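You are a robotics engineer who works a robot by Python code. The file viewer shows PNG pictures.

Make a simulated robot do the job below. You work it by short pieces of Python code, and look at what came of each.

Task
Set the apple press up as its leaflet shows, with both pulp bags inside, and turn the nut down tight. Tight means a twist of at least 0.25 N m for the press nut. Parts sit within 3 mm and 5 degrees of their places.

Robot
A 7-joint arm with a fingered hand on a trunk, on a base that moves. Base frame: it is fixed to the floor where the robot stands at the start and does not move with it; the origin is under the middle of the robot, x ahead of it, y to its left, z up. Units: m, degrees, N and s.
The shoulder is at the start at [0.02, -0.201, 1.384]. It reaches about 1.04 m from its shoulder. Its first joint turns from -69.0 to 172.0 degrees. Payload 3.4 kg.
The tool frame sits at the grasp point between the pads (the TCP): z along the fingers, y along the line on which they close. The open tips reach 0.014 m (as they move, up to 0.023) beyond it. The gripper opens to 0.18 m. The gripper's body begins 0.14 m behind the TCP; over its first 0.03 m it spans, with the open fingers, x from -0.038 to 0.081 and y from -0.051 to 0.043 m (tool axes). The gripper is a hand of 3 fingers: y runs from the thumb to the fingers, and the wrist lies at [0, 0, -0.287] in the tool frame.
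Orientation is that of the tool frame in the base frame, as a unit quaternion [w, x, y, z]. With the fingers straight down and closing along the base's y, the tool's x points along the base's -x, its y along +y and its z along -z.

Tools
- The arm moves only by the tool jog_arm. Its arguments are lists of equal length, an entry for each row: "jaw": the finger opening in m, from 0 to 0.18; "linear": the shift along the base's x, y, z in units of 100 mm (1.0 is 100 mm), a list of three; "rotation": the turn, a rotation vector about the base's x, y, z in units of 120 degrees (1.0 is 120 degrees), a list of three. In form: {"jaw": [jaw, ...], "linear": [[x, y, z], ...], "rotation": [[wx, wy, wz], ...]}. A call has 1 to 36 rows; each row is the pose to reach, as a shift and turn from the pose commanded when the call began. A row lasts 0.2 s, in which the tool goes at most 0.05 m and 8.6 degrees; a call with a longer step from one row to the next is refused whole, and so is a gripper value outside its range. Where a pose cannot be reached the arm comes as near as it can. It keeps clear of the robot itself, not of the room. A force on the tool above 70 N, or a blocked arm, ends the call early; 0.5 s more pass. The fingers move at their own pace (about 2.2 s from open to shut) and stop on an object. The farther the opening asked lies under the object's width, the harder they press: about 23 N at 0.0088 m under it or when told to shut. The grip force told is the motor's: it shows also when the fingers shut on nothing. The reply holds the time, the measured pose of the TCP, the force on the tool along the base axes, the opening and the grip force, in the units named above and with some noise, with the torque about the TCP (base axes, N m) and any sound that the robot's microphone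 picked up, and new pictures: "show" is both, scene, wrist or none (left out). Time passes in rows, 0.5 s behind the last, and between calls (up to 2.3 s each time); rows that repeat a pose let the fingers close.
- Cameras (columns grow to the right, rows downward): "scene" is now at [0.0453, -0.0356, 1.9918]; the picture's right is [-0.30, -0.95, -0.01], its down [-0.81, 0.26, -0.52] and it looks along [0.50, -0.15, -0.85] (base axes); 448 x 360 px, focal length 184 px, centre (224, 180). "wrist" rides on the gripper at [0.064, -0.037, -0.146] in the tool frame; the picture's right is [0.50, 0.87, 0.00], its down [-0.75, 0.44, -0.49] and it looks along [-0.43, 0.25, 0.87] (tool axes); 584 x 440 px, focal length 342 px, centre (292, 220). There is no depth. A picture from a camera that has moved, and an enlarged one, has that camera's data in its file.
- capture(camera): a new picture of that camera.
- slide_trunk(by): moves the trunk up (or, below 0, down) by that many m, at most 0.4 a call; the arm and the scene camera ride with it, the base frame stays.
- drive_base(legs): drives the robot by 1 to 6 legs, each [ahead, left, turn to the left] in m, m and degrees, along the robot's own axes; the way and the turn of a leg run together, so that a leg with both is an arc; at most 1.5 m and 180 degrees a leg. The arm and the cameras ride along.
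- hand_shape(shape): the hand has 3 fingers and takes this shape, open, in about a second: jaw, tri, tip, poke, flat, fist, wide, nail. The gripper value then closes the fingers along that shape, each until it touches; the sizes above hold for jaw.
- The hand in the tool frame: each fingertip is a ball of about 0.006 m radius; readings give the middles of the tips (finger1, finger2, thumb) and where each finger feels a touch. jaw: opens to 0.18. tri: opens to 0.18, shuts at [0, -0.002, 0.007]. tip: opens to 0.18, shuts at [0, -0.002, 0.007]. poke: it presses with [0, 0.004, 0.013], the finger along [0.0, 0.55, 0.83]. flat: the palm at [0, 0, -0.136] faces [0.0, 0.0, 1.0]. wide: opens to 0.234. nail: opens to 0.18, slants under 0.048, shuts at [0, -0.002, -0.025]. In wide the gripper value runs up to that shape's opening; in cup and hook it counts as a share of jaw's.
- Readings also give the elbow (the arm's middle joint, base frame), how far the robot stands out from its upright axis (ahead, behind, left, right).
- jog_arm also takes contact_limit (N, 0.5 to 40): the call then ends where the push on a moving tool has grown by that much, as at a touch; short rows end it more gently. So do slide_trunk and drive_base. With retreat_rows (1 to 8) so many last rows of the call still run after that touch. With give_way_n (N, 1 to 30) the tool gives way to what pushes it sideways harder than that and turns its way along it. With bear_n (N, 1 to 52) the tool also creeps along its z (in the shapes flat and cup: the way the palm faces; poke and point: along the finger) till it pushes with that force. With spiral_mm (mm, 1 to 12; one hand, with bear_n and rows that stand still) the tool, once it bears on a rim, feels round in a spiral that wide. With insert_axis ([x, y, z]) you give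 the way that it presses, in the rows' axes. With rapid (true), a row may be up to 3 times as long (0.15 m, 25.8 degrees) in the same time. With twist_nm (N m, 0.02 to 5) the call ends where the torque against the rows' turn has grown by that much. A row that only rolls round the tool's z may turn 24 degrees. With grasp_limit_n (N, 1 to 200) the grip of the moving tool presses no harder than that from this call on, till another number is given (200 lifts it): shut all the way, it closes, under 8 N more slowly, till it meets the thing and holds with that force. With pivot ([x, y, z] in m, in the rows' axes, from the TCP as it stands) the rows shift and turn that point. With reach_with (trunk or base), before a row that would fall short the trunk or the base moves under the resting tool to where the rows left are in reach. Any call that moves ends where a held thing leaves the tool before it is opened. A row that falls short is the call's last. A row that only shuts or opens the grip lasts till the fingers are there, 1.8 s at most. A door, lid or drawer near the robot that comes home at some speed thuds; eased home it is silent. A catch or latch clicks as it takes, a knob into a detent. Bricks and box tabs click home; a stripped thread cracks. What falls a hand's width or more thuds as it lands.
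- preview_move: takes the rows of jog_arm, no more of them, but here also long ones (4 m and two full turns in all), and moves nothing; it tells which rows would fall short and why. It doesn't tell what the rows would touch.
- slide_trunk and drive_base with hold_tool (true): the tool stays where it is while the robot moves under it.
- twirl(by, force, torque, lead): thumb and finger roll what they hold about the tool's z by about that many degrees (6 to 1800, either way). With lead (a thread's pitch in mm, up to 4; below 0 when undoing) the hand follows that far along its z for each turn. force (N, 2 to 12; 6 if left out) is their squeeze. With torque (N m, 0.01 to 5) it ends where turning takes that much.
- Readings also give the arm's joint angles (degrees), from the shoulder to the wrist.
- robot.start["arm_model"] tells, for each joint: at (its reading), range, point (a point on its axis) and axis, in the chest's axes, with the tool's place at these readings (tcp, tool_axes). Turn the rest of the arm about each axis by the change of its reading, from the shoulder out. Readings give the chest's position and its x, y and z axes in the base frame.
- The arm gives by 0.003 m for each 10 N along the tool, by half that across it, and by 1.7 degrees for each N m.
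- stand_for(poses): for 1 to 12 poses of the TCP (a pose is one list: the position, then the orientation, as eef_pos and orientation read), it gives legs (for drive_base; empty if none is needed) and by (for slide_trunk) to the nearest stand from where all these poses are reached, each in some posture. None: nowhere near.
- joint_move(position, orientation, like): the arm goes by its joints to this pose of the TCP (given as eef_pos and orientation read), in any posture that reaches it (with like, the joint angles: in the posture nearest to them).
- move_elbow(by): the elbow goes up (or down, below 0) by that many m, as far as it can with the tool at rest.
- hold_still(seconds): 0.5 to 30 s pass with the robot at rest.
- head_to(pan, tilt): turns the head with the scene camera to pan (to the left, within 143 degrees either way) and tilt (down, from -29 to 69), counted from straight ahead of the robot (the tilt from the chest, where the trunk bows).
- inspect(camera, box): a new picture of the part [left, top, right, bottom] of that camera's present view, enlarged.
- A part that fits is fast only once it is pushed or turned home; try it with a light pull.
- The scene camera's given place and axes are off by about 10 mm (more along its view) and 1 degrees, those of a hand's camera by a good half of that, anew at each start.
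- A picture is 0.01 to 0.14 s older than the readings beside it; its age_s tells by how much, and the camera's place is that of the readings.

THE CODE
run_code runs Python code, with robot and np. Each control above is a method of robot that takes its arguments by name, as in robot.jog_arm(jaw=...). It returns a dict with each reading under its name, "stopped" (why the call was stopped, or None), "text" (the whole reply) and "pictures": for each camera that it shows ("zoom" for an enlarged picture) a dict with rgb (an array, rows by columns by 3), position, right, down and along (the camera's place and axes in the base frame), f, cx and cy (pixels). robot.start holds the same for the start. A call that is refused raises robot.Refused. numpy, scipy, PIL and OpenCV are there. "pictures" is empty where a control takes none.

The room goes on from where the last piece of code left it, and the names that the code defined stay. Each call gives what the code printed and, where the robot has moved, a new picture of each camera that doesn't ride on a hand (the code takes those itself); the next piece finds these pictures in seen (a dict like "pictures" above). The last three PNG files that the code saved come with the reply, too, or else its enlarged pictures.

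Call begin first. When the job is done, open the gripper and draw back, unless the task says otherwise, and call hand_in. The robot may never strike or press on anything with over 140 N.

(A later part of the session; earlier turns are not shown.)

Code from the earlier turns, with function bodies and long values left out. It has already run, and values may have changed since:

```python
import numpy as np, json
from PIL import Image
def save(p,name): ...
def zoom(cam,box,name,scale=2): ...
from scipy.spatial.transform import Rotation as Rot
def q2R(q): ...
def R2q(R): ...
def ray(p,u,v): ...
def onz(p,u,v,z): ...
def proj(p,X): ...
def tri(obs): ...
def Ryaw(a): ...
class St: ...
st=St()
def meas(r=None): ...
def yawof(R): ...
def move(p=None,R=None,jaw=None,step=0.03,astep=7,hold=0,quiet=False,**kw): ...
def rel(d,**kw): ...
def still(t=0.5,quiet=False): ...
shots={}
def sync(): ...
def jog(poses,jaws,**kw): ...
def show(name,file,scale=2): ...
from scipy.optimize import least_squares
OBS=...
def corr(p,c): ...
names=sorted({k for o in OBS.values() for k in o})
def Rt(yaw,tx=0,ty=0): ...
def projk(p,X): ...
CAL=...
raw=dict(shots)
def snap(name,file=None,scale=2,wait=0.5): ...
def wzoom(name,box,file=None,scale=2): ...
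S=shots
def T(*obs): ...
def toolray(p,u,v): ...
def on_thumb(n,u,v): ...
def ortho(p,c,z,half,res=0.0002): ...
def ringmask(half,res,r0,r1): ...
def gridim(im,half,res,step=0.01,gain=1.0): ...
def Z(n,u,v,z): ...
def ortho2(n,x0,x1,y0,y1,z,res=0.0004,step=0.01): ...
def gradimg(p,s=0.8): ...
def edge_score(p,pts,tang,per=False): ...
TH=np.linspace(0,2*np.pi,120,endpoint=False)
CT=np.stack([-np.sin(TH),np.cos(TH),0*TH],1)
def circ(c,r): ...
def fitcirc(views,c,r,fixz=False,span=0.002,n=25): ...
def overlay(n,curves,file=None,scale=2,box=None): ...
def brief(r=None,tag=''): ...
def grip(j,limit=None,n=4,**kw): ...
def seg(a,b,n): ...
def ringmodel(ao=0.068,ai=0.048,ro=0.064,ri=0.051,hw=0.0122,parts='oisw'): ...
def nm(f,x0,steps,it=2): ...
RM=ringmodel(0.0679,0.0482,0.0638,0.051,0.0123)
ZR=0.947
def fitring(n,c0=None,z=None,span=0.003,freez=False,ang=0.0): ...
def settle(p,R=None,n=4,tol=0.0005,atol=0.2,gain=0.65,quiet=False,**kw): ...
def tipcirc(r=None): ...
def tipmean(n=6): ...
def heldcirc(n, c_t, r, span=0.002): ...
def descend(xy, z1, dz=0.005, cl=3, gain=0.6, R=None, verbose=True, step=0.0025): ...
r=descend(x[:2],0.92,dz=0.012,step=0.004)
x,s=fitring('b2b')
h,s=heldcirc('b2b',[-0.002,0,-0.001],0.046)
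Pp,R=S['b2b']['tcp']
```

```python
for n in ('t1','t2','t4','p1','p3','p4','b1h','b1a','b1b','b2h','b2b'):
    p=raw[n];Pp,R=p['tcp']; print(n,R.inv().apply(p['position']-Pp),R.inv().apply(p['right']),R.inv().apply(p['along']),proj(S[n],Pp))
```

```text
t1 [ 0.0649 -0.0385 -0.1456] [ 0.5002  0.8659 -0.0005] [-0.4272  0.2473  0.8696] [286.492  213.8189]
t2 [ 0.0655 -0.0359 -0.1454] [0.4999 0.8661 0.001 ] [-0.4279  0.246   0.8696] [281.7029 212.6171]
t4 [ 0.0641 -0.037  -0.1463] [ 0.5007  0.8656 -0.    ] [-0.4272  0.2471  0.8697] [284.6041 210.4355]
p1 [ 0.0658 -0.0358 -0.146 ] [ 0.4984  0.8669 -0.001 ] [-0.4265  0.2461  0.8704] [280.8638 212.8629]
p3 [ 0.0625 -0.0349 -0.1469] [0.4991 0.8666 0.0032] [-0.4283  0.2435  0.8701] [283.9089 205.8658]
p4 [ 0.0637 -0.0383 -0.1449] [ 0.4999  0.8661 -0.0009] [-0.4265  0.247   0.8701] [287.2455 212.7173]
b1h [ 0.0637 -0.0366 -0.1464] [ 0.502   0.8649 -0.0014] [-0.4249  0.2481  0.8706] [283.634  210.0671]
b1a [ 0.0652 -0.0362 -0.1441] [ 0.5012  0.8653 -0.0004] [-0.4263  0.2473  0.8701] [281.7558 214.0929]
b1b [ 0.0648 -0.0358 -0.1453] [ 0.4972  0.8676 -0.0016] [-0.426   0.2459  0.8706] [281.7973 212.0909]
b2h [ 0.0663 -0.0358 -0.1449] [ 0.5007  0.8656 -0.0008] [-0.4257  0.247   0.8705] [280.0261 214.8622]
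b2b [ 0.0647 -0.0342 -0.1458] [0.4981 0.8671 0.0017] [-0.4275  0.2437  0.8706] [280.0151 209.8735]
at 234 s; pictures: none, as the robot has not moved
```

```python
CAMT=np.array([0.064,-0.037,-0.146])
for n in raw:
    p=raw[n];Pp,R=p['tcp']
    if not n.endswith('z'): print(n,Pp,round(yawof(R)),np.round(1000*(p['position']-Pp-R.apply(CAMT)),1))
def probe():
    r=still(0.5,True); p=robot.capture(camera='wrist')['pictures']['wrist']; Pp,R=meas(); S['tmp']=corr(p,CAL); x,s=fitring('tmp',span=0.004)
    print('cmd',st.p,'eef',Pp,'camtcp',p['position']-R.apply(CAMT),'ring',x,r['joint angles'],r['chest position'])
probe();probe()
for d in ([0,0,0.002],[0,0,0.002],[0,0,0],[0,0,-0.002],[0,0,-0.002]):
    rel(d,quiet=True); probe()
```

```text
t1 [ 0.4987 -0.3177  1.2   ] 0 [-0.9 -1.5 -0.4]
t2 [ 0.4799 -0.1989  1.139 ] 0 [-1.5  1.1 -0.6]
t3 [ 0.4785 -0.1981  1.1405] 60 [-0.5 -0.4  0.3]
t4 [ 0.4784 -0.198   1.1399] 120 [ 0.  -0.1  0.3]
t5 [ 0.4781 -0.1982  1.1402] 153 [ 0.3  0.4 -0.1]
t6 [ 0.4787 -0.1975  1.141 ] -87 [-0.2 -1.  -0.6]
t7 [ 0.4774 -0.1974  1.1397] -137 [-0.1 -0.7 -0.6]
t8 [ 0.5016 -0.2011  1.1312] -31 [-1.5  0.3 -0.8]
t9 [ 0.4823 -0.2207  1.1402] 0 [-2.2 -0.9 -0.3]
t10 [ 0.4816 -0.1408  1.1405] 28 [-0.2  0.8 -1.2]
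p1 [0.4619 0.0579 1.2185] 30 [-2.2  0.2  0. ]
p2 [0.4605 0.1188 1.2199] -20 [-0.1 -0.9  0. ]
l1 [0.4508 0.2584 1.2203] -10 [-1.9  0.2  0.8]
p3 [0.4921 0.167  1.17  ] 90 [-2.   1.5  0.9]
p4 [0.4919 0.1673 1.17  ] -90 [-1.3 -0.3 -1.1]
h_nail40 [ 0.4716 -0.0022  1.199 ] 0 [-2.1  0.1  1.3]
h_jaw40 [ 0.4716 -0.0022  1.199 ] 0 [-2.1  0.1  1.3]
h_jaw16 [ 0.4717 -0.0022  1.199 ] 0 [-2.2  0.2  1.3]
s1 [ 0.5997 -0.2022  1.1213] -30 [0.2 1.1 0.1]
s2 [ 0.601  -0.3702  1.118 ] -30 [0.6 0.5 1.8]
b1 [ 0.4668 -0.1199  0.971 ] 60 [ 0.9 -0.9 -0.9]
b1h [ 0.4658 -0.121   0.9507] 60 [-0.2  0.4  0.4]
b1a [0.4981 0.1666 1.1502] 60 [-1.3 -0.7 -1.9]
b1b [0.4979 0.1637 0.9937] 60 [-1.5 -0.1 -0.7]
b1c [0.4981 0.1651 0.995 ] 60 [-0.1 -0.5 -1.3]
b1d [0.4991 0.1651 1.1401] 60 [-1.7 -0.5  1.9]
b2 [ 0.4558 -0.2449  0.9691] 90 [-1.6 -0.6 -0.2]
b2h [ 0.4539 -0.245   0.9499] 90 [-1.2 -2.3 -1.1]
b2b [0.4962 0.1642 1.0167] 60 [-2.8  0.8 -0.1]
cmd [0.4951 0.1647 1.0168] eef [0.4962 0.1642 1.0167] camtcp [0.4937 0.1652 1.0167] ring [ 0.4959  0.1653 -0.0006] [88.9, 1.7, -104.2, 93.2, 88.0, -75.8, -58.3] [0.0043, -0.0006, 1.4088]
cmd [0.4951 0.1647 1.0168] eef [0.4962 0.1642 1.0167] camtcp [0.4937 0.1652 1.0167] ring [ 0.4959  0.1652 -0.0007] [88.9, 1.7, -104.2, 93.2, 88.0, -75.9, -58.3] [0.0043, -0.0006, 1.4088]
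cmd [0.4951 0.1647 1.0188] eef [0.4958 0.1643 1.018 ] camtcp [0.4958 0.1654 1.017 ] ring [0.4981 0.1664 0.0023] [89.1, 1.8, -104.1, 93.3, 88.1, -76.0, -58.2] [0.0043, -0.0006, 1.4088]
cmd [0.4951 0.1647 1.0208] eef [0.4953 0.1648 1.0208] camtcp [0.4953 0.1657 1.0212] ring [0.498  0.166  0.0022] [89.2, 1.7, -103.9, 93.4, 88.3, -76.2, -58.2] [0.0042, -0.0006, 1.4088]
cmd [0.4951 0.1647 1.0208] eef [0.4954 0.1647 1.0207] camtcp [0.4953 0.1657 1.0212] ring [0.4979 0.166  0.004 ] [89.2, 1.7, -103.9, 93.4, 88.3, -76.2, -58.2] [0.0043, -0.0006, 1.4088]
cmd [0.4951 0.1647 1.0188] eef [0.4964 0.1655 1.0195] camtcp [0.4949 0.165  1.0181] ring [ 0.4978  0.1645 -0.0061] [89.0, 1.7, -104.0, 93.3, 88.1, -76.1, -58.2] [0.0043, -0.0006, 1.4088]
cmd [0.4951 0.1647 1.0168] eef [0.4965 0.1667 1.0172] camtcp [0.4959 0.1654 1.0163] ring [ 0.4986  0.1654 -0.0137] [88.9, 1.6, -104.1, 93.1, 87.9, -76.0, -58.3] [0.0043, -0.0006, 1.4088]
at 241 s; pictures: scene
```

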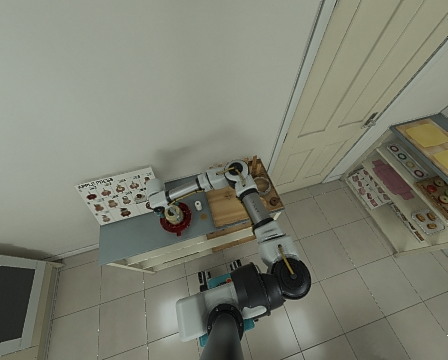

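```python
# nominal camera mount, averaged
Ms=[];Ts=[]
for n in raw:
    if n.endswith('z'): continue
    p=raw[n];Pp,R=p['tcp']; M=np.stack([p['right'],p['down'],p['along']],1); Ms.append(R.inv()*Rot.from_matrix(M)); Ts.append(R.inv().apply(p['position']-Pp))
MNT=Rot.concatenate(Ms).mean(); print(MNT.as_matrix(),np.mean(Ts,0),np.std(Ts,0), np.degrees(np.std([(m*MNT.inv()).as_rotvec() for m in Ms],0)))
CAMT=np.array([0.0641,-0.037,-0.146])
LOG=[]
def jog(poses,jaws,**kw):
    p0,R0=st.p.copy(),st.R
    lin=[((np.array(p)-p0)/0.1).tolist() for p,R in poses]
    rot=[(np.degrees((R*R0.inv()).as_rotvec())/120).tolist() for p,R in poses]
    r=robot.jog_arm(jaw=[float(j) for j in jaws],linear=lin,rotation=rot,**kw)
    st.r=r; st.jaw=jaws[-1]; mp,mR=meas(r)
    if 'out of reach' in r['text']: r['stopped']=r['stopped'] or 'out of reach'
    special=any(k in kw for k in('bear_n','give_way_n','spiral_mm','retreat_rows'))
    if r['stopped'] and "on the row's line" in r['text'] and not special and (poses[-1][1]*R0.inv()).magnitude()<0.02:
        d=np.array(poses[-1][0])-p0; L=np.linalg.norm(d); d/=L; t=np.clip((mp-p0)@d,0,L)
        st.p=p0+t*d; st.R=Rot.from_rotvec((poses[-1][1]*R0.inv()).as_rotvec()*t/L)*R0
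    elif r['stopped'] or special:
        st.p,st.R=mp,mR; st.dirty=True
    else:
        st.p,st.R=np.array(poses[-1][0],float),poses[-1][1]
        LOG.append(np.r_[mp-st.p,np.degrees((mR*st.R.inv()).as_rotvec())])
    return r
def resync(n=6,amp=0.002,verbose=True):
    E=[];p0=st.p.copy()
    for i in range(n):
        move(p0+[0,0,amp*((n-1-i)%2)],quiet=True,hold=1); mp,mR=meas(); E.append(np.r_[mp-st.p,(mR*st.R.inv()).as_rotvec()])
        p=robot.capture(camera='wrist')['pictures']['wrist']; cR=Rot.from_matrix(np.stack([p['right'],p['down'],p['along']],1))*MNT.inv()
        E.append(np.r_[p['position']-cR.apply(CAMT)-st.p,(cR*st.R.inv()).as_rotvec()])
    E=np.array(E); e=E.mean(0)
    if verbose: print('resync mm',np.round(e[:3]*1000,2),'deg',np.round(np.degrees(e[3:]),2),'sd',np.round(E[:,:3].std(0)*1000,2),np.round(np.degrees(E[:,3:].std(0)),2))
    st.p=st.p+e[:3]; st.R=Rot.from_rotvec(e[3:])*st.R; st.dirty=False
def cmdcam(p):
    q=dict(p); M=(st.R*MNT).as_matrix(); q['position']=st.p+st.R.apply(CAMT); q['right'],q['down'],q['along']=M.T; q['tcp']=(st.p.copy(),st.R); return q
def snap(name,file=None,scale=2,wait=0.5,box=None):
    if wait: still(wait,True)
    p=robot.capture(camera='wrist')['pictures']['wrist'] if box is None else robot.inspect(camera='wrist',box=box)['pictures']['zoom']
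    p['tcp']=meas(); p['tips']=st.r['fingertips']; raw[name]=p; p=corr(cmdcam(p),CAL); shots[name]=p
    if file: show(p,file,scale)
    return p
resync(10); move(R=60); resync(10)
snap('b2b'); x,s=fitring('b2b'); print(x,s)
h,s=heldcirc('b2b',[-0.002,0,-0.001],0.046); print(h,s); Pp,R=S['b2b']['tcp']; print('bag centre',Pp+R.apply([h[0],h[1],0]))
tm=tipmean(); print(tipcirc({'fingertips':tm}))
```

```text
[[ 0.5002 -0.7537 -0.4264]
 [ 0.8659  0.4351  0.2466]
 [-0.0004 -0.4926  0.8703]] [ 0.0647 -0.0366 -0.146 ] [0.001 0.001 0.001] [0.0729 0.0735 0.0947]
resync mm [ 0.73  0.12 -0.51] deg [ 0.15  0.18 -0.05] sd [0.6  0.85 0.77] [0.05 0.07 0.06]
 p [0.4965 0.164  1.0163] yaw 59.7 z [-0.001 -0.005] F [0.6, 0.1, -1.7] T [0.0, 0.0, -0.02] gap 0.0878 g 9.4 | stop: 
     touch: [[0.0381, 0.0247, 0.0071], [-0.043, 0.0236, 0.0066], [-0.0006, -0.0466, 0.0058]]
resync mm [-0.37 -0.9  -0.34] deg [-0.29  0.07 -0.23] sd [0.61 0.73 0.85] [0.04 0.04 0.03]
[ 0.4971  0.1651 -0.0014] 2.691472664509005
[-0.0036  0.0007  0.0465] 3.795628301634007
bag centre [0.4966 0.1674 1.0159]
[-0.0029 -0.0001  0.0505]
at 260 s; pictures: scene
```

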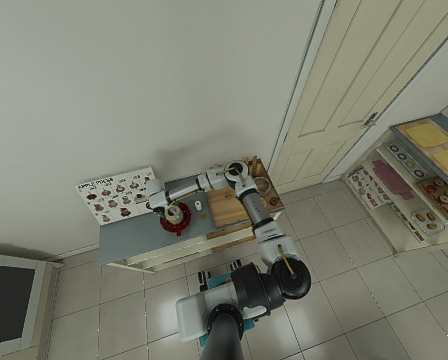

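```python
def bestpose(p):
    mp,mR=meas(); cR=Rot.from_matrix(np.stack([p['right'],p['down'],p['along']],1))*MNT.inv()
    R=Rot.concatenate([mR,cR]).mean(); cp=p['position']-cR.apply(CAMT)
    return (mp+cp+st.p)/3,R
def snap(name,file=None,scale=2,wait=0.5,box=None):
    if wait: still(wait,True)
    p=robot.capture(camera='wrist')['pictures']['wrist'] if box is None else robot.inspect(camera='wrist',box=box)['pictures']['zoom']
    p['tcp']=meas(); p['tips']=st.r['fingertips']; raw[name]=p
    Pp,R=bestpose(p); q=dict(p); q['position']=Pp+R.apply(CAMT); q['right'],q['down'],q['along']=(R*MNT).as_matrix().T; q['tcp']=(Pp,R)
    q=corr(q,CAL); shots[name]=q
    if file: show(q,file,scale)
    return q
rel([0.0002,-0.0016,-0.008],step=0.003,contact_limit=3)
snap('b2c'); x,s=fitring('b2c'); Pp,R=S['b2c']['tcp']; print(x,s,'bag',Pp+R.apply([-0.0032,0.0002,0]))
```

```text
p [0.4981 0.1621 1.009 ] yaw 59.7 z [-0.001 -0.005] F [0.3, -0.1, -1.5] T [-0.01, 0.02, -0.03] gap 0.0881 g 9.8 | stop: 
     touch: [[0.0371, 0.0242, 0.0073], [-0.0429, 0.024, 0.0064], [-0.0013, -0.0469, 0.0061]]
[ 0.4983  0.1652 -0.0044] 2.750646895079606 bag [0.4978 0.1651 1.0085]
at 262 s; pictures: scene
```

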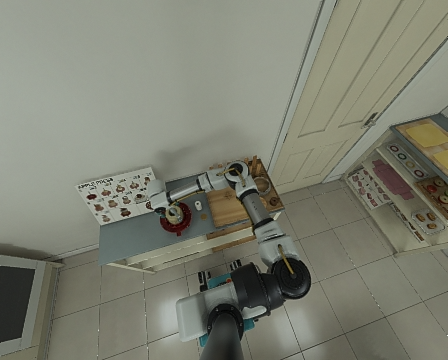

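```python
r=rel([0.0004,0,-0.016],step=0.002,contact_limit=2.5); still()
if r['stopped']:
    move(jaw=0.115,hold=2); rel([0,0,0.04],step=0.01); snap('b2d','a.png'); x,s=fitring('b2d'); print(x,s)
    move([0.498,0.165,1.08],quiet=True); move(R=-60); snap('b2e','b.png'); x2,s=fitring('b2e'); print(x2,s)
    for n in('b2d','b2e'): print(fitcirc([n],[0.498,0.165,1.0],0.046,True))
    print(fitcirc(['b2d','b2e'],[0.498,0.165,1.0],0.046))
```

```text
p [0.4971 0.163  0.9978] yaw 59.7 z [-0.001 -0.005] F [0.3, 1.2, -1.6] T [-0.01, -0.01, 0.01] gap 0.0876 g 9.5 | stop: stopped in row 9: the force on the tool changed by as much a
     touch: [[0.0371, 0.0234, 0.0073], [-0.0432, 0.0237, 0.007], [-0.0009, -0.047, 0.0072]]
 p [0.4974 0.1628 0.9977] yaw 59.7 z [-0.001 -0.005] F [-0.4, 0.49, -1.11] T [0.01, 0.03, 0.0] gap 0.0876 g 10.2 | stop: 
     touch: [[0.0369, 0.024, 0.0065], [-0.0431, 0.0237, 0.0061], [-0.0001, -0.0471, 0.0069]]
 p [0.4976 0.1631 0.9979] yaw 59.7 z [ 0.    -0.004] F [-0.2, -0.15, -0.24] T [0.0, 0.03, 0.0] gap 0.1147 g 0.1 | stop: 
 p [0.4952 0.1622 1.0357] yaw 59.7 z [ 0.    -0.004] F [-0.5, 0.3, 0.5] T [0.02, -0.03, 0.02] gap 0.1147 g 0.0 | stop: 
[ 0.4983  0.1649 -0.0011] 3.3505651214174095
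 p [0.4985 0.1646 1.0795] yaw -59.8 z [-0.003 -0.001] F [-1.4, 0.5, 0.0] T [0.02, -0.01, -0.01] gap 0.1147 g 0.0 | stop: 
[ 0.4974  0.1665 -0.0027] 3.946491717276365
[0.498  0.1646 1.     0.046 ]
[0.4968 0.1654 1.     0.0463]
[0.4978 0.165  0.9983 0.0466]
at 274 s; pictures: scene, a.png, b.png
```

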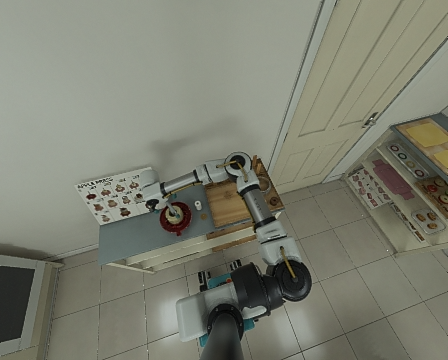

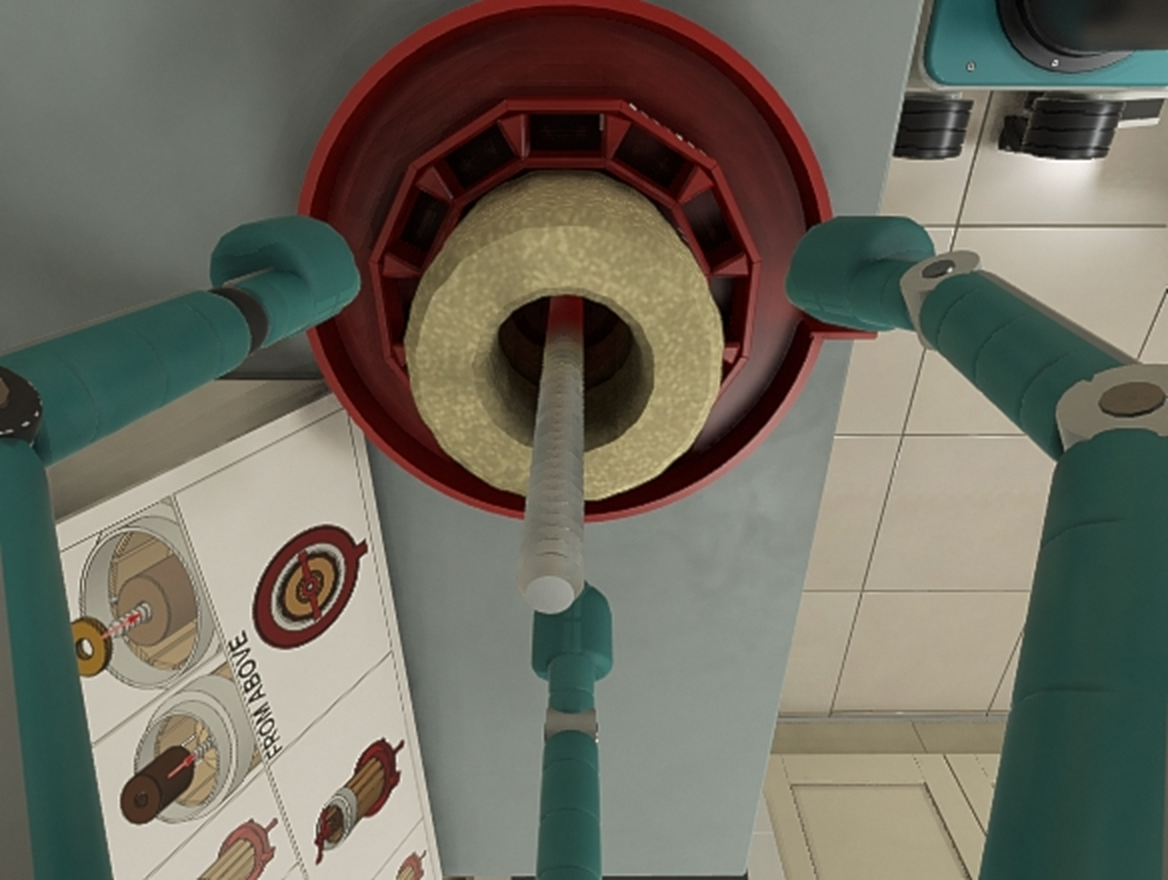

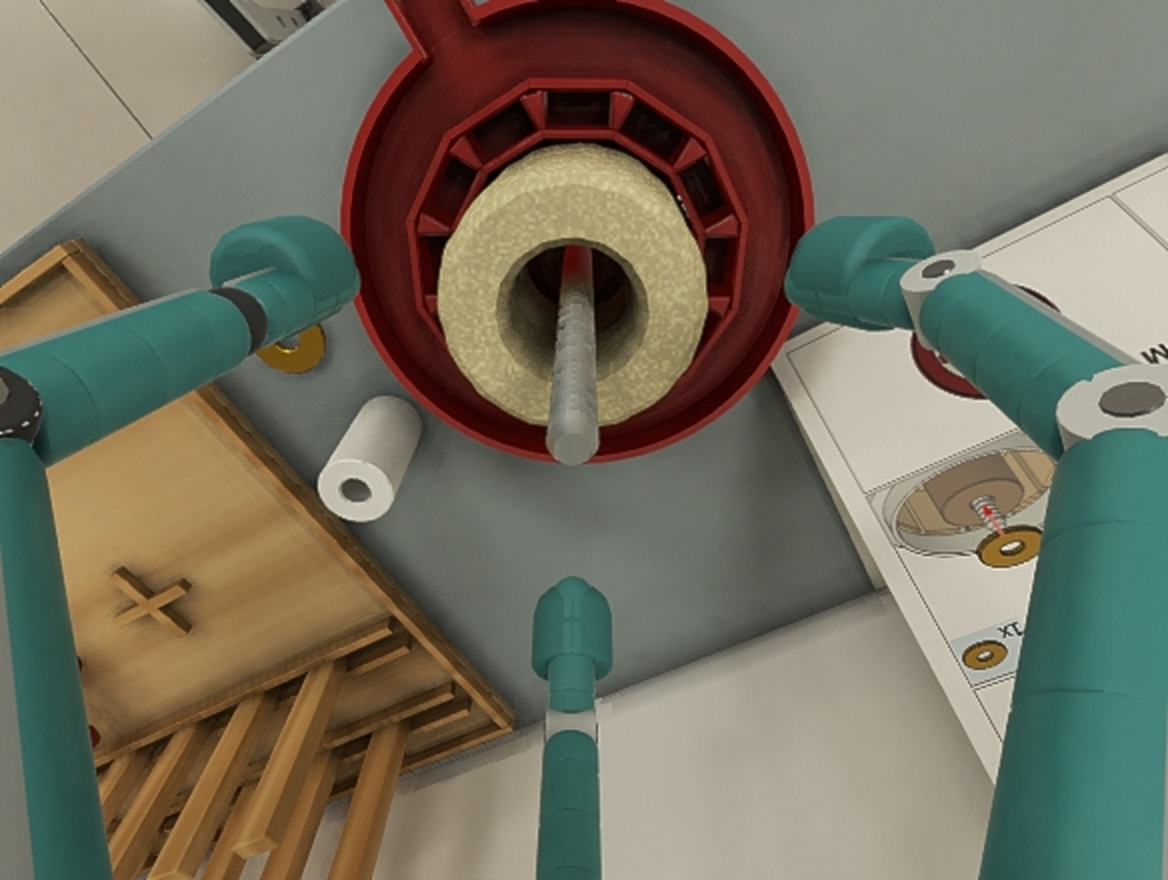

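```python
move([0.498,0.165,1.13],quiet=True)
rows=[]
for i,(yw,z) in enumerate([(-60,1.13),(-120,1.13),(-170,1.13),(-140,1.19),(-80,1.19),(-20,1.19),(0,1.13),(60,1.13),(120,1.13),(150,1.19),(90,1.19),(30,1.19)]):
    r=move([0.498,0.165,z],yw,quiet=True)
    snap('c%d'%i); x,s=fitring('c%d'%i,freez=True); x0,s0=fitring('c%d'%i)
    u,v=proj(S['c%d'%i],[0.498,0.1655,1.093]); snap('c%dz'%i,wait=0,box=[int(u-58),int(v-44),int(u+58),int(v+44)])
    t=fitcirc(['c%dz'%i],[0.498,0.1655,1.093],0.004,True,span=0.0015)
    print(yw,z,'ring',x0,'freez',x,'tip',t)
Image.fromarray(np.vstack([np.hstack([S['c%dz'%(4*j+i)]['rgb'][::2,::2] for i in range(4)]) for j in range(3)])).save('a.png')
```

```text
-60 1.13 ring [0.498  0.1674 0.0025] freez [0.4979 0.1675 0.0022 0.9475] tip [0.4986 0.1668 1.093  0.0042]
-120 1.13 ring [ 0.4993  0.1665 -0.0014] freez [ 0.4993  0.1667 -0.0021  0.9497] tip [0.4994 0.1655 1.093  0.0043]
-170 1.13 ring [ 0.4992  0.1655 -0.0036] freez [ 0.4995  0.1655 -0.0015  0.9494] tip [0.4985 0.1648 1.093  0.0043]
-140 1.19 ring [ 0.4988  0.1668 -0.0037] freez [ 0.4991  0.1669 -0.0007  0.95  ] tip [0.4988 0.1655 1.093  0.0045]
-80 1.19 ring [ 0.4988  0.1665 -0.0006] freez [ 0.4985  0.1667 -0.0025  0.9498] tip [0.4988 0.1655 1.093  0.0048]
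-20 1.19 ring [ 0.4969  0.1665 -0.0008] freez [ 0.4967  0.1664 -0.0013  0.9498] tip [0.4968 0.1663 1.093  0.0059]
0 1.13 ring [0.497 0.166 0.   ] freez [ 0.4969  0.166  -0.      0.9488] tip [0.4968 0.1657 1.093  0.0059]
60 1.13 ring [ 0.4969  0.1656 -0.0026] freez [ 0.4969  0.1654 -0.0047  0.9489] tip [0.4975 0.1665 1.093  0.0042]
120 1.13 ring [ 0.4983  0.1656 -0.0038] freez [0.4986 0.1654 0.0004 0.9488] tip [0.4977 0.1661 1.093  0.0042]
150 1.19 ring [ 0.4984  0.1657 -0.0032] freez [ 0.4988  0.1655 -0.007   0.951 ] tip [0.4983 0.1663 1.093  0.0049]
90 1.19 ring [0.4981 0.165  0.0007] freez [ 0.4984  0.1645 -0.0009  0.9494] tip [0.4987 0.1646 1.093  0.0059]
30 1.19 ring [ 0.4974  0.1664 -0.0038] freez [ 0.4973  0.1661 -0.0041  0.9484] tip [0.4978 0.1672 1.093  0.0046]
at 305 s; pictures: scene, a.png
```

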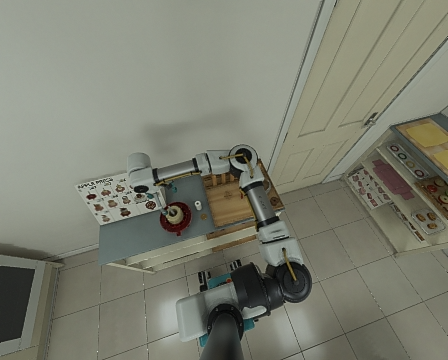

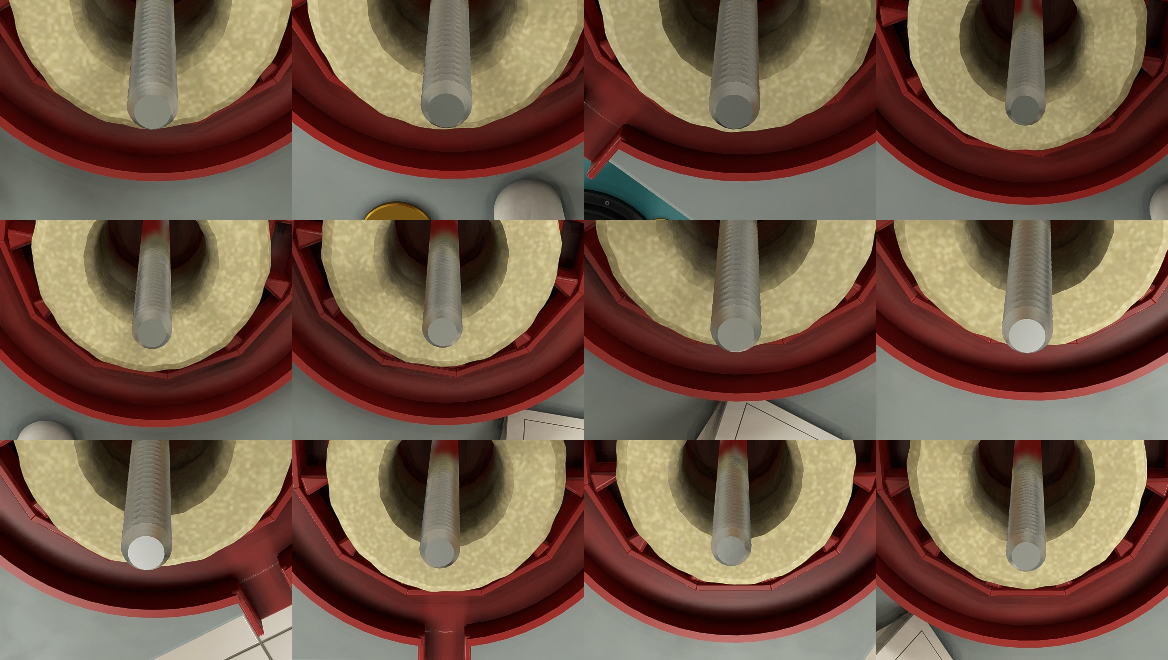

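```python
def uncorr(n):
    q=dict(raw[n]); 
    if n.startswith('c'):
        Pp,R=S[n]['tcp']
    else:
        p=raw[n]; mp,mR=p['tcp']; cR=Rot.from_matrix(np.stack([p['right'],p['down'],p['along']],1))*MNT.inv(); R=Rot.concatenate([mR,cR]).mean(); Pp=(mp+p['position']-cR.apply(CAMT))/2
    return Pp,R
def camfrom(p,Pp,R,cal):
    M=(R*MNT).as_matrix(); M2=M@Rot.from_rotvec(cal[:3]).as_matrix()
    return dict(position=Pp+R.apply(CAMT)+M@cal[3:6],right=M2[:,0],down=M2[:,1],along=M2[:,2],f=p['f'],cx=p['cx'],cy=p['cy'])
obs=[]  # (view, picture, key, uv, sigma)
for s,o in OBS.items():
    for k,uv in o.items(): obs.append((s,s,k,np.array(uv)/2,0.35))
RP=0.06*np.array([[1,0,0],[0,1,0],[-1,0,0],[0,-1,0]])
for i in range(12):
    n='c%d'%i; x,s=fitring(n,freez=True)
    for j in range(4): obs.append((n,n,('ring',j),proj(S[n],Rot.from_euler('z',x[2]).apply(RP[j])+[x[0],x[1],x[3]]),0.15))
    nz=n+'z'
    def f(x): 
        return -edge_score(S[nz],circ([x[0],x[1],1.093],0.00425),CT)
    Pp,R=S[n]['tcp']; c0=np.array([0.4982,0.1661,0])+R.apply([0.0001,0.0009,0])
    g=np.arange(-0.001,0.0011,0.00025); x0=min(([c0[0]+a,c0[1]+b] for a in g for b in g),key=f); t,sc=nm(f,x0,[.0002]*2,1)
    obs.append((n,nz,'tip',proj(S[nz],[t[0],t[1],1.093]),1.0))
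views=sorted({o[0] for o in obs}); base={v:uncorr(v) for v in views}
Xi=np.array([tri([(S[s],o[k][0]/2,o[k][1]/2) for s,o in OBS.items() if k in o])[0] for k in names])
def res(x):
    cal=x[:6]; ring=x[6:11]; tipz=x[11]; X=x[12:12+3*len(names)].reshape(-1,3); dv=x[12+3*len(names):].reshape(-1,6); out=[]; cams={}
    for v,pn,k,uv,sg in obs:
        if pn not in cams:
            d=dv[views.index(v)]; Pp,R=base[v]; cams[pn]=camfrom(raw[pn],Pp+d[:3],Rot.from_rotvec(d[3:])*R,cal)
        if k=='tip': Y=np.r_[ring[:2],tipz]
        elif k[0]=='ring': Y=ring[4]*Rot.from_euler('z',ring[3]).apply(RP[k[1]])+ring[:3]
        else: Y=X[names.index(k)]
        out+=list((proj(cams[pn],Y)-uv)/sg)
    return np.r_[out,(dv[:,:3]/0.0006).ravel(),(dv[:,3:]/np.radians(0.05)).ravel()]
x0=np.r_[CAL,0.4982,0.1661,0.948,0,1,1.093,Xi.ravel(),np.zeros(6*len(views))]
sol=least_squares(res,x0,x_scale=0.001,loss='soft_l1',max_nfev=15); cov=np.linalg.inv(sol.jac.T@sol.jac); sd=np.sqrt(np.diag(cov))
print('chi',np.sqrt((sol.fun**2).sum()/(len(sol.fun)-len(x0))))
print(np.degrees(sol.x[:3]),sol.x[3:6]*1000,'sd',np.degrees(sd[:3]),sd[3:6]*1000); print('old',np.degrees(CAL[:3]),CAL[3:]*1000)
print('ring',sol.x[6:12],sd[6:12])
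for i,k in enumerate(names): print(k,sol.x[12+3*i:15+3*i])
```

```text
chi 0.9916453940205604
[-0.1463  0.2287 -0.0715] [ 2.4787 -3.8695 -1.0253] sd [0.0923 0.1361 0.2405] [0.4481 0.9313 1.6249]
old [-0.141   0.2326 -0.0191] [ 2.8031 -3.6666 -2.2092]
ring [ 0.4983  0.166   0.9477 -0.0007  1.0013  1.0946] [0.0002 0.0002 0.0017 0.0048 0.0058 0.0016]
block [ 0.4297 -0.4571  0.9226]
cross [ 0.5645 -0.1891  0.8917]
nut [ 0.571  -0.2882  0.9146]
plate [ 0.4445 -0.3633  0.9184]
sleeve [0.5396 0.0187 0.9479]
tc [ 0.3813 -0.0504  0.8979]
washer [0.4708 0.0039 0.881 ]
at 305 s; pictures: none, as the robot has not moved
```

```python
x=x0.copy()
for it in range(4):
    f0=res(x); J=np.stack([(res(x+1e-6*e)-f0)/1e-6 for e in np.eye(len(x))],1); x=x-np.linalg.lstsq(J,f0,rcond=None)[0]; print(np.sqrt((res(x)**2).sum()/(len(f0)-len(x))))
sd=np.sqrt(np.diag(np.linalg.inv(J.T@J)))
print(np.degrees(x[:3]),x[3:6]*1000,'sd',np.degrees(sd[:3]),sd[3:6]*1000)
print('ring',x[6:12],sd[6:12])
for i,k in enumerate(names): print(k,x[12+3*i:15+3*i])
dv=x[12+3*len(names):].reshape(-1,6)
for v,d in zip(views,dv): print(v,round(yawof(base[v][1])),np.round(d[:3]*1000,1),np.round(np.degrees(d[3:]),2))
XB=x.copy()
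```

```text
0.9228066616712058
0.9218510000081522
0.921850993451396
0.9218509934496243
[-0.1185  0.2413 -0.0891] [ 2.4243 -3.5378 -2.746 ] sd [0.0743 0.1059 0.1867] [0.3499 0.789  1.4437]
ring [ 0.4983  0.1661  0.9446 -0.0006  1.0146  1.0937] [0.0002 0.0002 0.0015 0.0038 0.005  0.0014]
block [ 0.4297 -0.4578  0.9233]
cross [ 0.5648 -0.1891  0.8917]
nut [ 0.5714 -0.2886  0.9148]
plate [ 0.4445 -0.3639  0.9189]
sleeve [0.5397 0.0194 0.9484]
tc [ 0.3809 -0.0503  0.8987]
washer [0.4707 0.0044 0.8813]
c0 -60 [-0.1 -0.4  0.8] [-0.05 -0.03 -0.08]
c1 -120 [-0.6  0.1 -0.5] [ 0.04 -0.02  0.01]
c10 90 [-0.2  0.4  0.2] [ 0.03 -0.02 -0.01]
c11 30 [-0.  -0.4  0.6] [-0.01 -0.05  0.04]
c2 -170 [-0.2  0.6 -0.4] [ 0.01 -0.01 -0.01]
c3 -140 [-0.2 -0.2 -0.1] [ 0.   -0.05 -0.02]
c4 -80 [-0.5  0.2 -0.1] [ 0.02 -0.03  0.01]
c5 -20 [ 0.6  0.  -0. ] [-0.01 -0.03 -0.01]
c6 0 [ 0.3  0.1 -0.1] [ 0.01 -0.04 -0.04]
c7 60 [ 0.6 -0.2 -0. ] [-0.01 -0.1   0.06]
c8 120 [ 0.2 -0.2  0. ] [-0.   -0.01 -0.04]
c9 150 [ 0.1  0.  -0.5] [-0.01 -0.08  0.09]
t1 0 [-0.   0.  -0.2] [-0.02 -0.    0.02]
t10 28 [-0.1  0.  -0.3] [0.01 0.   0.04]
t2 0 [-0.9  0.3  0. ] [0.01 0.03 0.03]
t3 60 [ 0.1 -0.1 -0.2] [-0. -0. -0.]
t4 120 [0.  0.3 0.2] [0.   0.01 0.01]
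t5 153 [-0.2 -0.5 -0. ] [-0.03 -0.02 -0.08]
t6 -87 [ 0.5  0.5 -0.5] [ 0.03 -0.02 -0.  ]
t7 -137 [ 0.9 -0.5  0.7] [-0.03 -0.02  0.03]
t8 -31 [ 0.  -0.1 -0.4] [-0.    0.01 -0.03]
t9 0 [-0.3  0.   0.7] [ 0.03  0.01 -0.03]
at 305 s; pictures: none, as the robot has not moved
```

```python
CAL=XB[:6].copy(); C=XB[6:8].copy(); ZR=0.9446; ZT=1.0937; RM=(RM[0]*1.0146,RM[1])
def level(yaw,n=2,tol=0.12):
    # steer the measured orientation on to Ryaw(yaw) (or a given rotation), keeping the commanded place
    Rg=Ryaw(yaw) if np.isscalar(yaw) else yaw
    for i in range(n):
        still(0.5,True); a=(Rg*meas()[1].inv()).as_rotvec()
        if np.degrees(np.linalg.norm(a))<tol: break
        move(R=Rot.from_rotvec(0.7*a)*st.R,quiet=True)
print(np.round(np.mean(LOG[-14:],0)*[1000,1000,1000,1,1,1],2),np.round(np.std(LOG[-14:],0)*[1000,1000,1000,1,1,1],2))
move([0.5395,0.019,1.15],15,jaw=0.06,quiet=True); move([0.5395,0.019,0.985],quiet=True); level(15); snap('sl')
x=fitcirc(['sl'],[0.5395,0.019,0.9494],0.018,True); print(x, fitcirc(['sl'],[0.5395,0.019,0.9494],0.007,True,span=0.001)); Pp=S['sl']['tcp'][0]; print(Pp,st.p)
overlay('sl',[circ(x[:3],x[3])],'a.png')
r=move(np.r_[st.p[:2]+x[:2]-Pp[:2],0.948],step=0.005,contact_limit=3)
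if not r['stopped']:
    grip(0.02,10); still(); zsl=st.p[2]
    rel([0,0,0.03],step=0.008); still(1); snap('slh','b.png')
```

```text
[ 0.55  0.29 -1.56  0.04  0.16  0.09] [1.25 0.49 0.67 0.19 0.18 0.14]
[0.538  0.0194 0.9494 0.0179] [0.5378 0.0192 0.9494 0.0071]
[0.5393 0.0197 0.9841] [0.5395 0.019  0.985 ]
 p [0.539  0.0198 0.9452] yaw 14.8 z [-0.002 -0.   ] F [-0.9, -0.2, -0.9] T [-0.02, -0.03, -0.01] gap 0.0589 g 0.1 | stop: 
 p [0.5388 0.0198 0.9449] yaw 14.8 z [-0.002 -0.   ] F [-0.29, -0.08, 0.19] T [0.01, -0.01, 0.0] gap 0.0321 g 10.0 | stop: 
     touch: [[0.0151, 0.0076, 0.0065], [-0.0153, 0.0082, 0.008], [0.0005, -0.0167, 0.0058]]
   tips [[0.0176, 0.0107, 0.0058], [-0.0183, 0.0106, 0.0072], [0.0001, -0.0211, 0.0058]]
 p [0.5389 0.0198 0.9449] yaw 14.8 z [-0.002 -0.   ] F [-0.03, 0.41, -0.27] T [0.01, 0.0, -0.02] gap 0.0322 g 10.4 | stop: 
     touch: [[0.0153, 0.0083, 0.0063], [-0.015, 0.0087, 0.007], [0.0003, -0.0166, 0.0058]]
 p [0.5392 0.0204 0.9764] yaw 14.8 z [-0.002 -0.002] F [-0.2, 0.2, -0.7] T [-0.01, -0.02, 0.0] gap 0.0322 g 10.0 | stop: 
     touch: [[0.0143, 0.0081, 0.0072], [-0.0152, 0.0083, 0.0067], [-0.0002, -0.0164, 0.0053]]
 p [0.5393 0.0205 0.9767] yaw 14.8 z [-0.002 -0.   ] F [-0.05, -0.09, -0.59] T [0.02, -0.02, -0.03] gap 0.0326 g 10.1 | stop: 
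     touch: [[0.0156, 0.0072, 0.0071], [-0.0146, 0.0075, 0.0066], [-0.0002, -0.0178, 0.0063]]
at 318 s; pictures: scene, a.png, b.png
```

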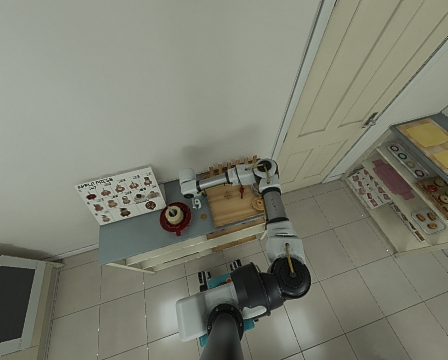

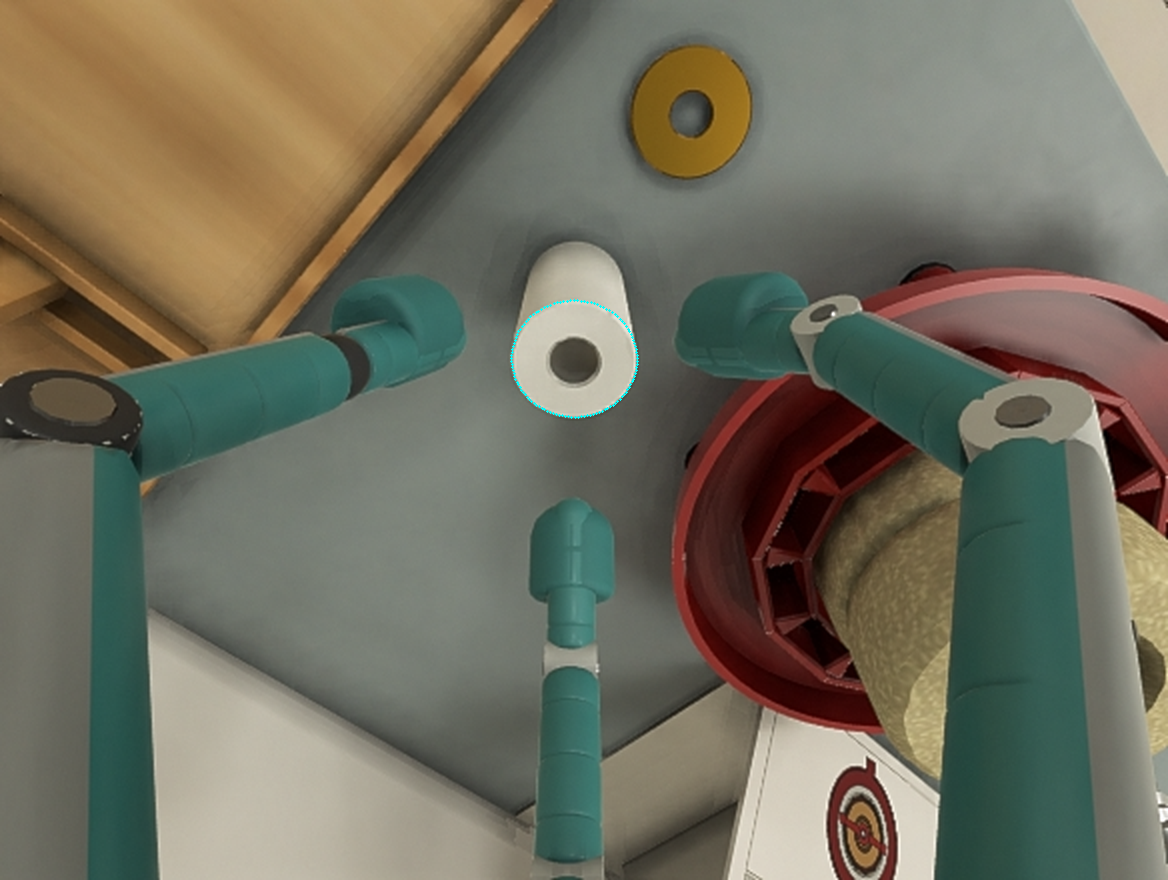

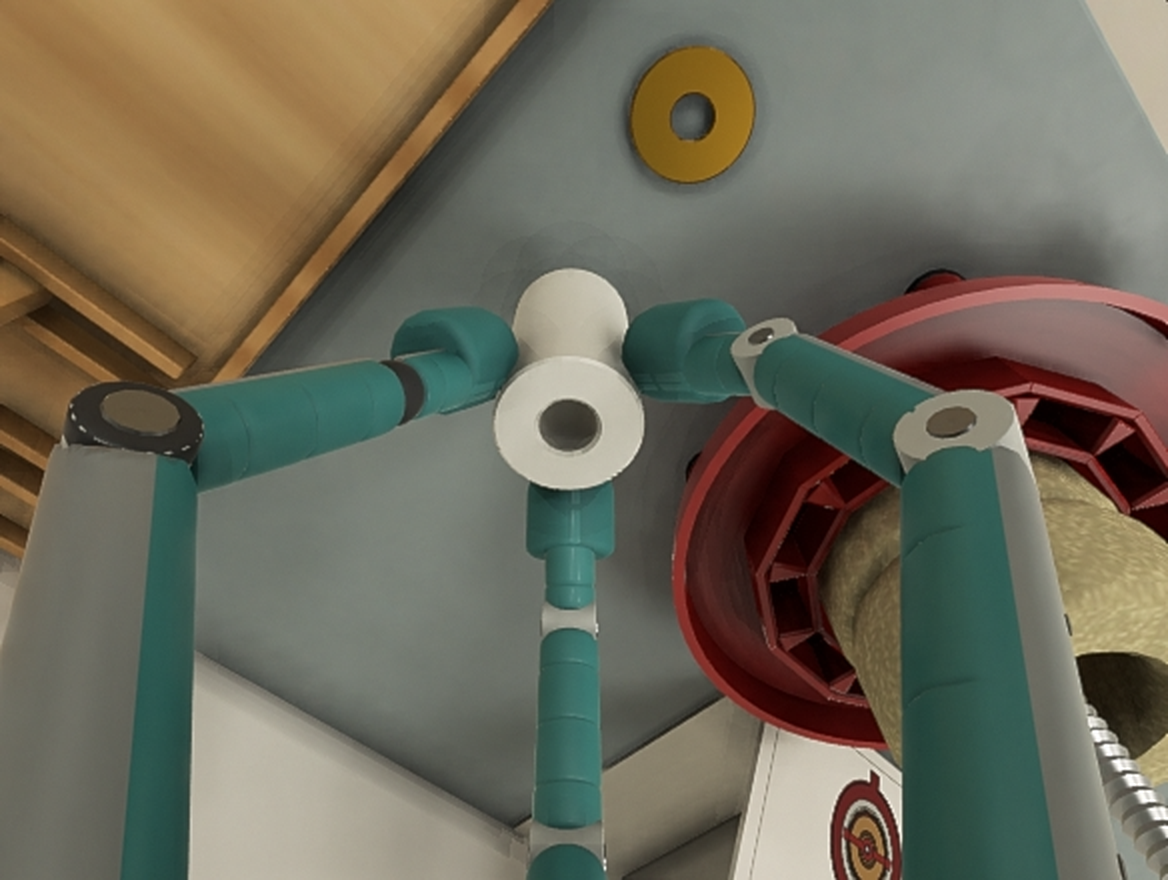

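```python
st.p=st.p+[0.0003,0.0003,-0.0016]
def heldfit(n,c0,rs,freez=True,span=0.002,arc=None):
    Pp,R=S[n]['tcp']; m=np.ones(len(TH),bool) if arc is None else (np.cos(TH-np.radians(arc[0]))>np.cos(np.radians(arc[1])))
    def f(x): return -sum(edge_score(S[n],Pp+R.apply(circ([x[0],x[1],x[2] if freez else c0[2]],r)[m]),R.apply(CT[m])) for r in rs)
    g=np.arange(-span,span+1e-9,0.0005)
    x0=min(([c0[0]+a,c0[1]+b,c0[2]+d] for a in g for b in g for d in((-0.002,0,0.002) if freez else (0,))),key=f)
    x,s=nm(f,x0,[.0003,.0003,.001],1)
    if not freez: x[2]=c0[2]
    return x,s
print(heldfit('slh',[0,0,-0.003],[0.0179])); print(heldfit('slh',[0,0,-0.003],[0.0179],False)); hb,_=heldfit('slh',[0,0,0.0652],[0.0179],False,arc=(-30,80)); print(hb)
move([0.5395,0.019,1.18],step=0.02,quiet=True); move([C[0],C[1],1.175],step=0.02,quiet=True); level(15)
snap('sl2'); x,s=fitring('sl2'); Pp,R=S['sl2']['tcp']; hb,_=heldfit('sl2',[0,0,0.0652],[0.0179],False,arc=(-30,80)); ht,_=heldfit('sl2',[0,0,-0.003],[0.0179],False)
print('ring',x,s,'bottom',Pp+R.apply(hb),'top',Pp+R.apply(ht))
overlay('sl2',[RM[0]+[x[0],x[1],ZR],Pp+R.apply(circ(hb,0.0179)),Pp+R.apply(circ(ht,0.0179))],'a.png')
```

```text
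(array([ 0.0001, -0.0004, -0.0029]), np.float64(5.519498202224872))
(array([ 0.0001, -0.0003, -0.003 ]), np.float64(5.448273457897115))
[ 0.001  -0.0014  0.0652]
ring [0.4986 0.1663 0.001 ] 3.986197818117922 bottom [0.4974 0.1649 1.1099] top [0.4977 0.1647 1.1781]
at 325 s; pictures: scene, a.png
```

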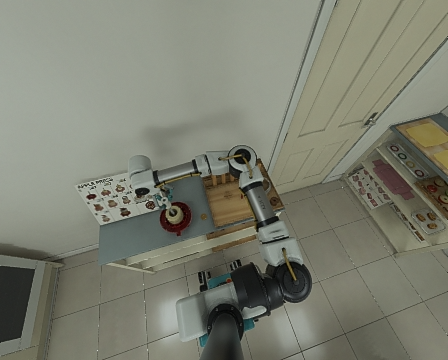

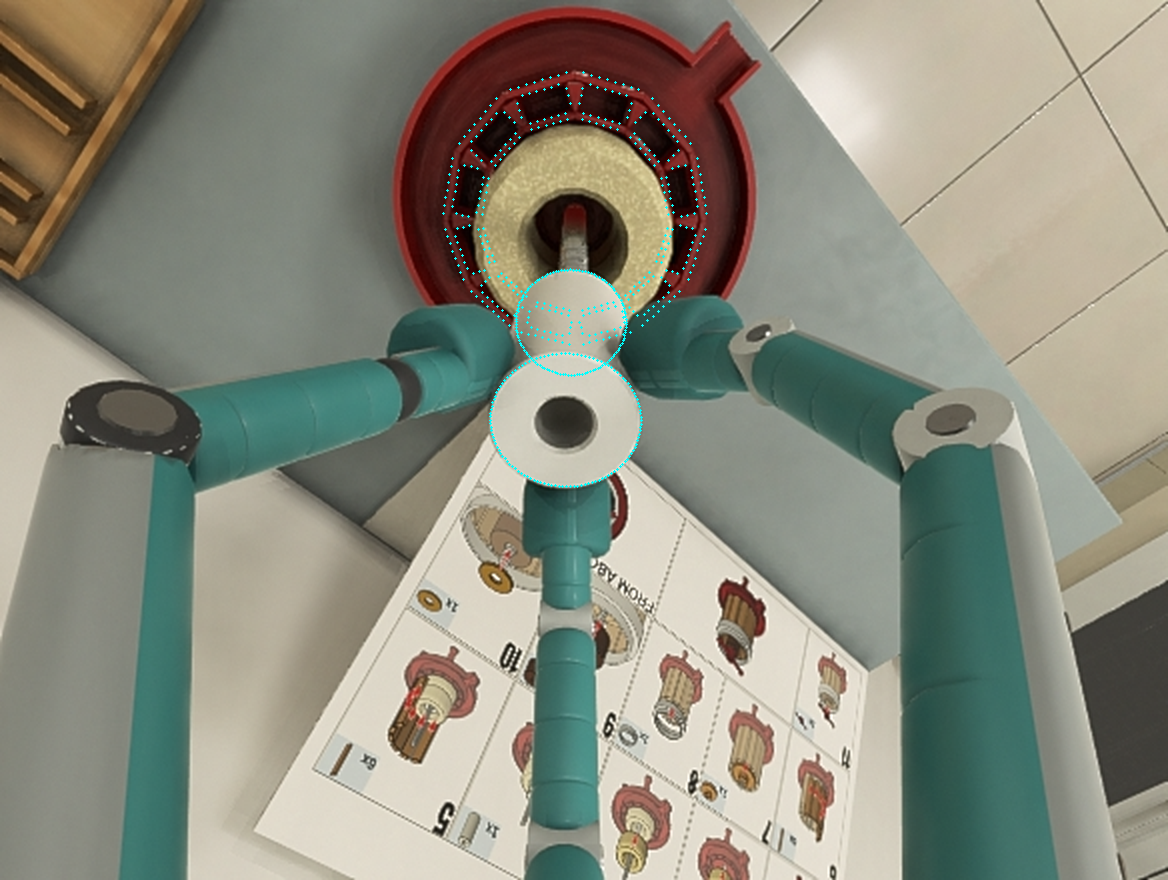

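```python
rel([0.0012,0.0014,-0.011],step=0.003,contact_limit=3,quiet=True)
snap('sl3'); x,s=fitring('sl3'); Pp,R=S['sl3']['tcp']; hb,_=heldfit('sl3',[0,0,0.0652],[0.0179],False,arc=(-30,80)); ht,_=heldfit('sl3',[0,0,-0.003],[0.0179],False)
b=Pp+R.apply(hb); print('ring',x,s,'bottom',b,'top',Pp+R.apply(ht))
e=x[:2]-b[:2]
if np.linalg.norm(e)<0.0015:
    r=rel([e[0],e[1],-0.002],quiet=True)
    r=rel([0,0,-0.025],step=0.002,contact_limit=2.5); still(); snap('sl4','a.png')
```

```text
ring [ 0.498   0.1668 -0.0033] 3.6180320442824354 bottom [0.4987 0.1663 1.0985] top [0.4988 0.1658 1.1667]
 p [0.4991 0.1681 1.138 ] yaw 14.8 z [-0.002 -0.   ] F [0.0, 0.2, -1.0] T [0.0, 0.04, -0.02] gap 0.0331 g 10.3 | stop: 
     touch: [[0.0161, 0.0062, 0.0063], [-0.0145, 0.0059, 0.0055], [-0.0004, -0.0188, 0.007]]
 p [0.4992 0.1681 1.1378] yaw 14.8 z [-0.002 -0.   ] F [0.08, 0.31, -0.32] T [-0.04, 0.01, 0.02] gap 0.0324 g 9.9 | stop: 
     touch: [[0.0162, 0.006, 0.0068], [-0.0152, 0.0069, 0.0055], [0.0005, -0.0193, 0.007]]
at 332 s; pictures: scene, a.png
```

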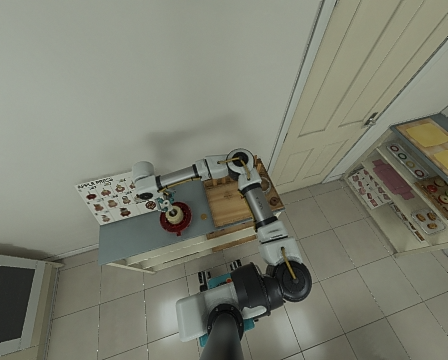

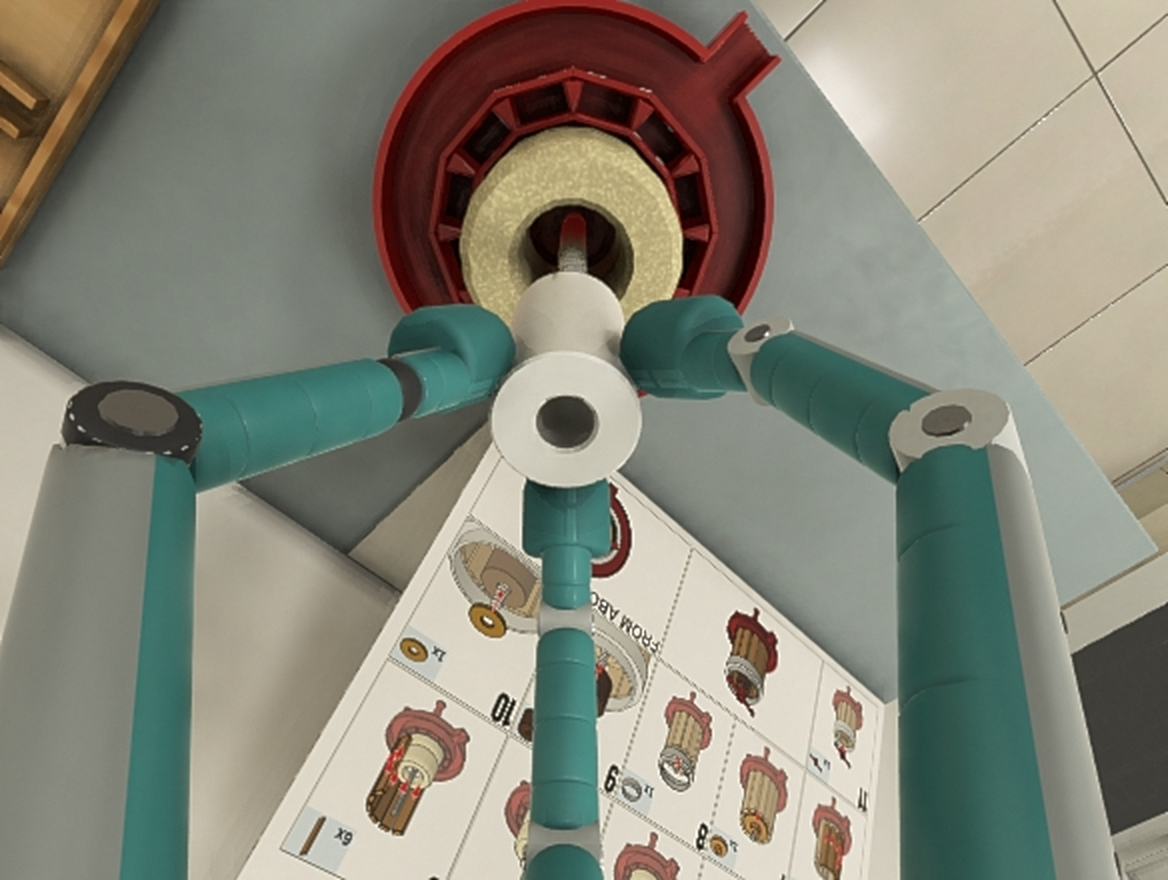

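```python
r=move(np.r_[st.p[:2],1.07],step=0.005,contact_limit=3)
if not r['stopped']:
    r=move(np.r_[st.p[:2],1.021],step=0.004,contact_limit=3)
still(); snap('sl5','a.png')
```

```text
p [0.4994 0.168  1.0704] yaw 14.8 z [-0.004 -0.002] F [-0.1, -0.2, -0.8] T [0.0, 0.02, 0.0] gap 0.0331 g 9.8 | stop: 
     touch: [[0.0166, 0.0065, 0.0054], [-0.0165, 0.006, 0.0058], [0.0001, -0.0191, 0.0068]]
 p [0.4991 0.1683 1.0216] yaw 14.8 z [-0.002 -0.002] F [-0.2, 1.0, -1.1] T [0.0, -0.02, 0.01] gap 0.0324 g 9.9 | stop: 
     touch: [[0.0155, 0.0073, 0.0058], [-0.0168, 0.0059, 0.0074], [0.0002, -0.0187, 0.0071]]
 p [0.4989 0.1688 1.0215] yaw 14.8 z [-0.002 -0.   ] F [-0.23, -0.2, -0.49] T [0.03, -0.02, -0.01] gap 0.0324 g 10.6 | stop: 
     touch: [[0.0158, 0.0051, 0.0063], [-0.0161, 0.0053, 0.0077], [-0.0004, -0.0187, 0.0066]]
at 339 s; pictures: scene, a.png
```

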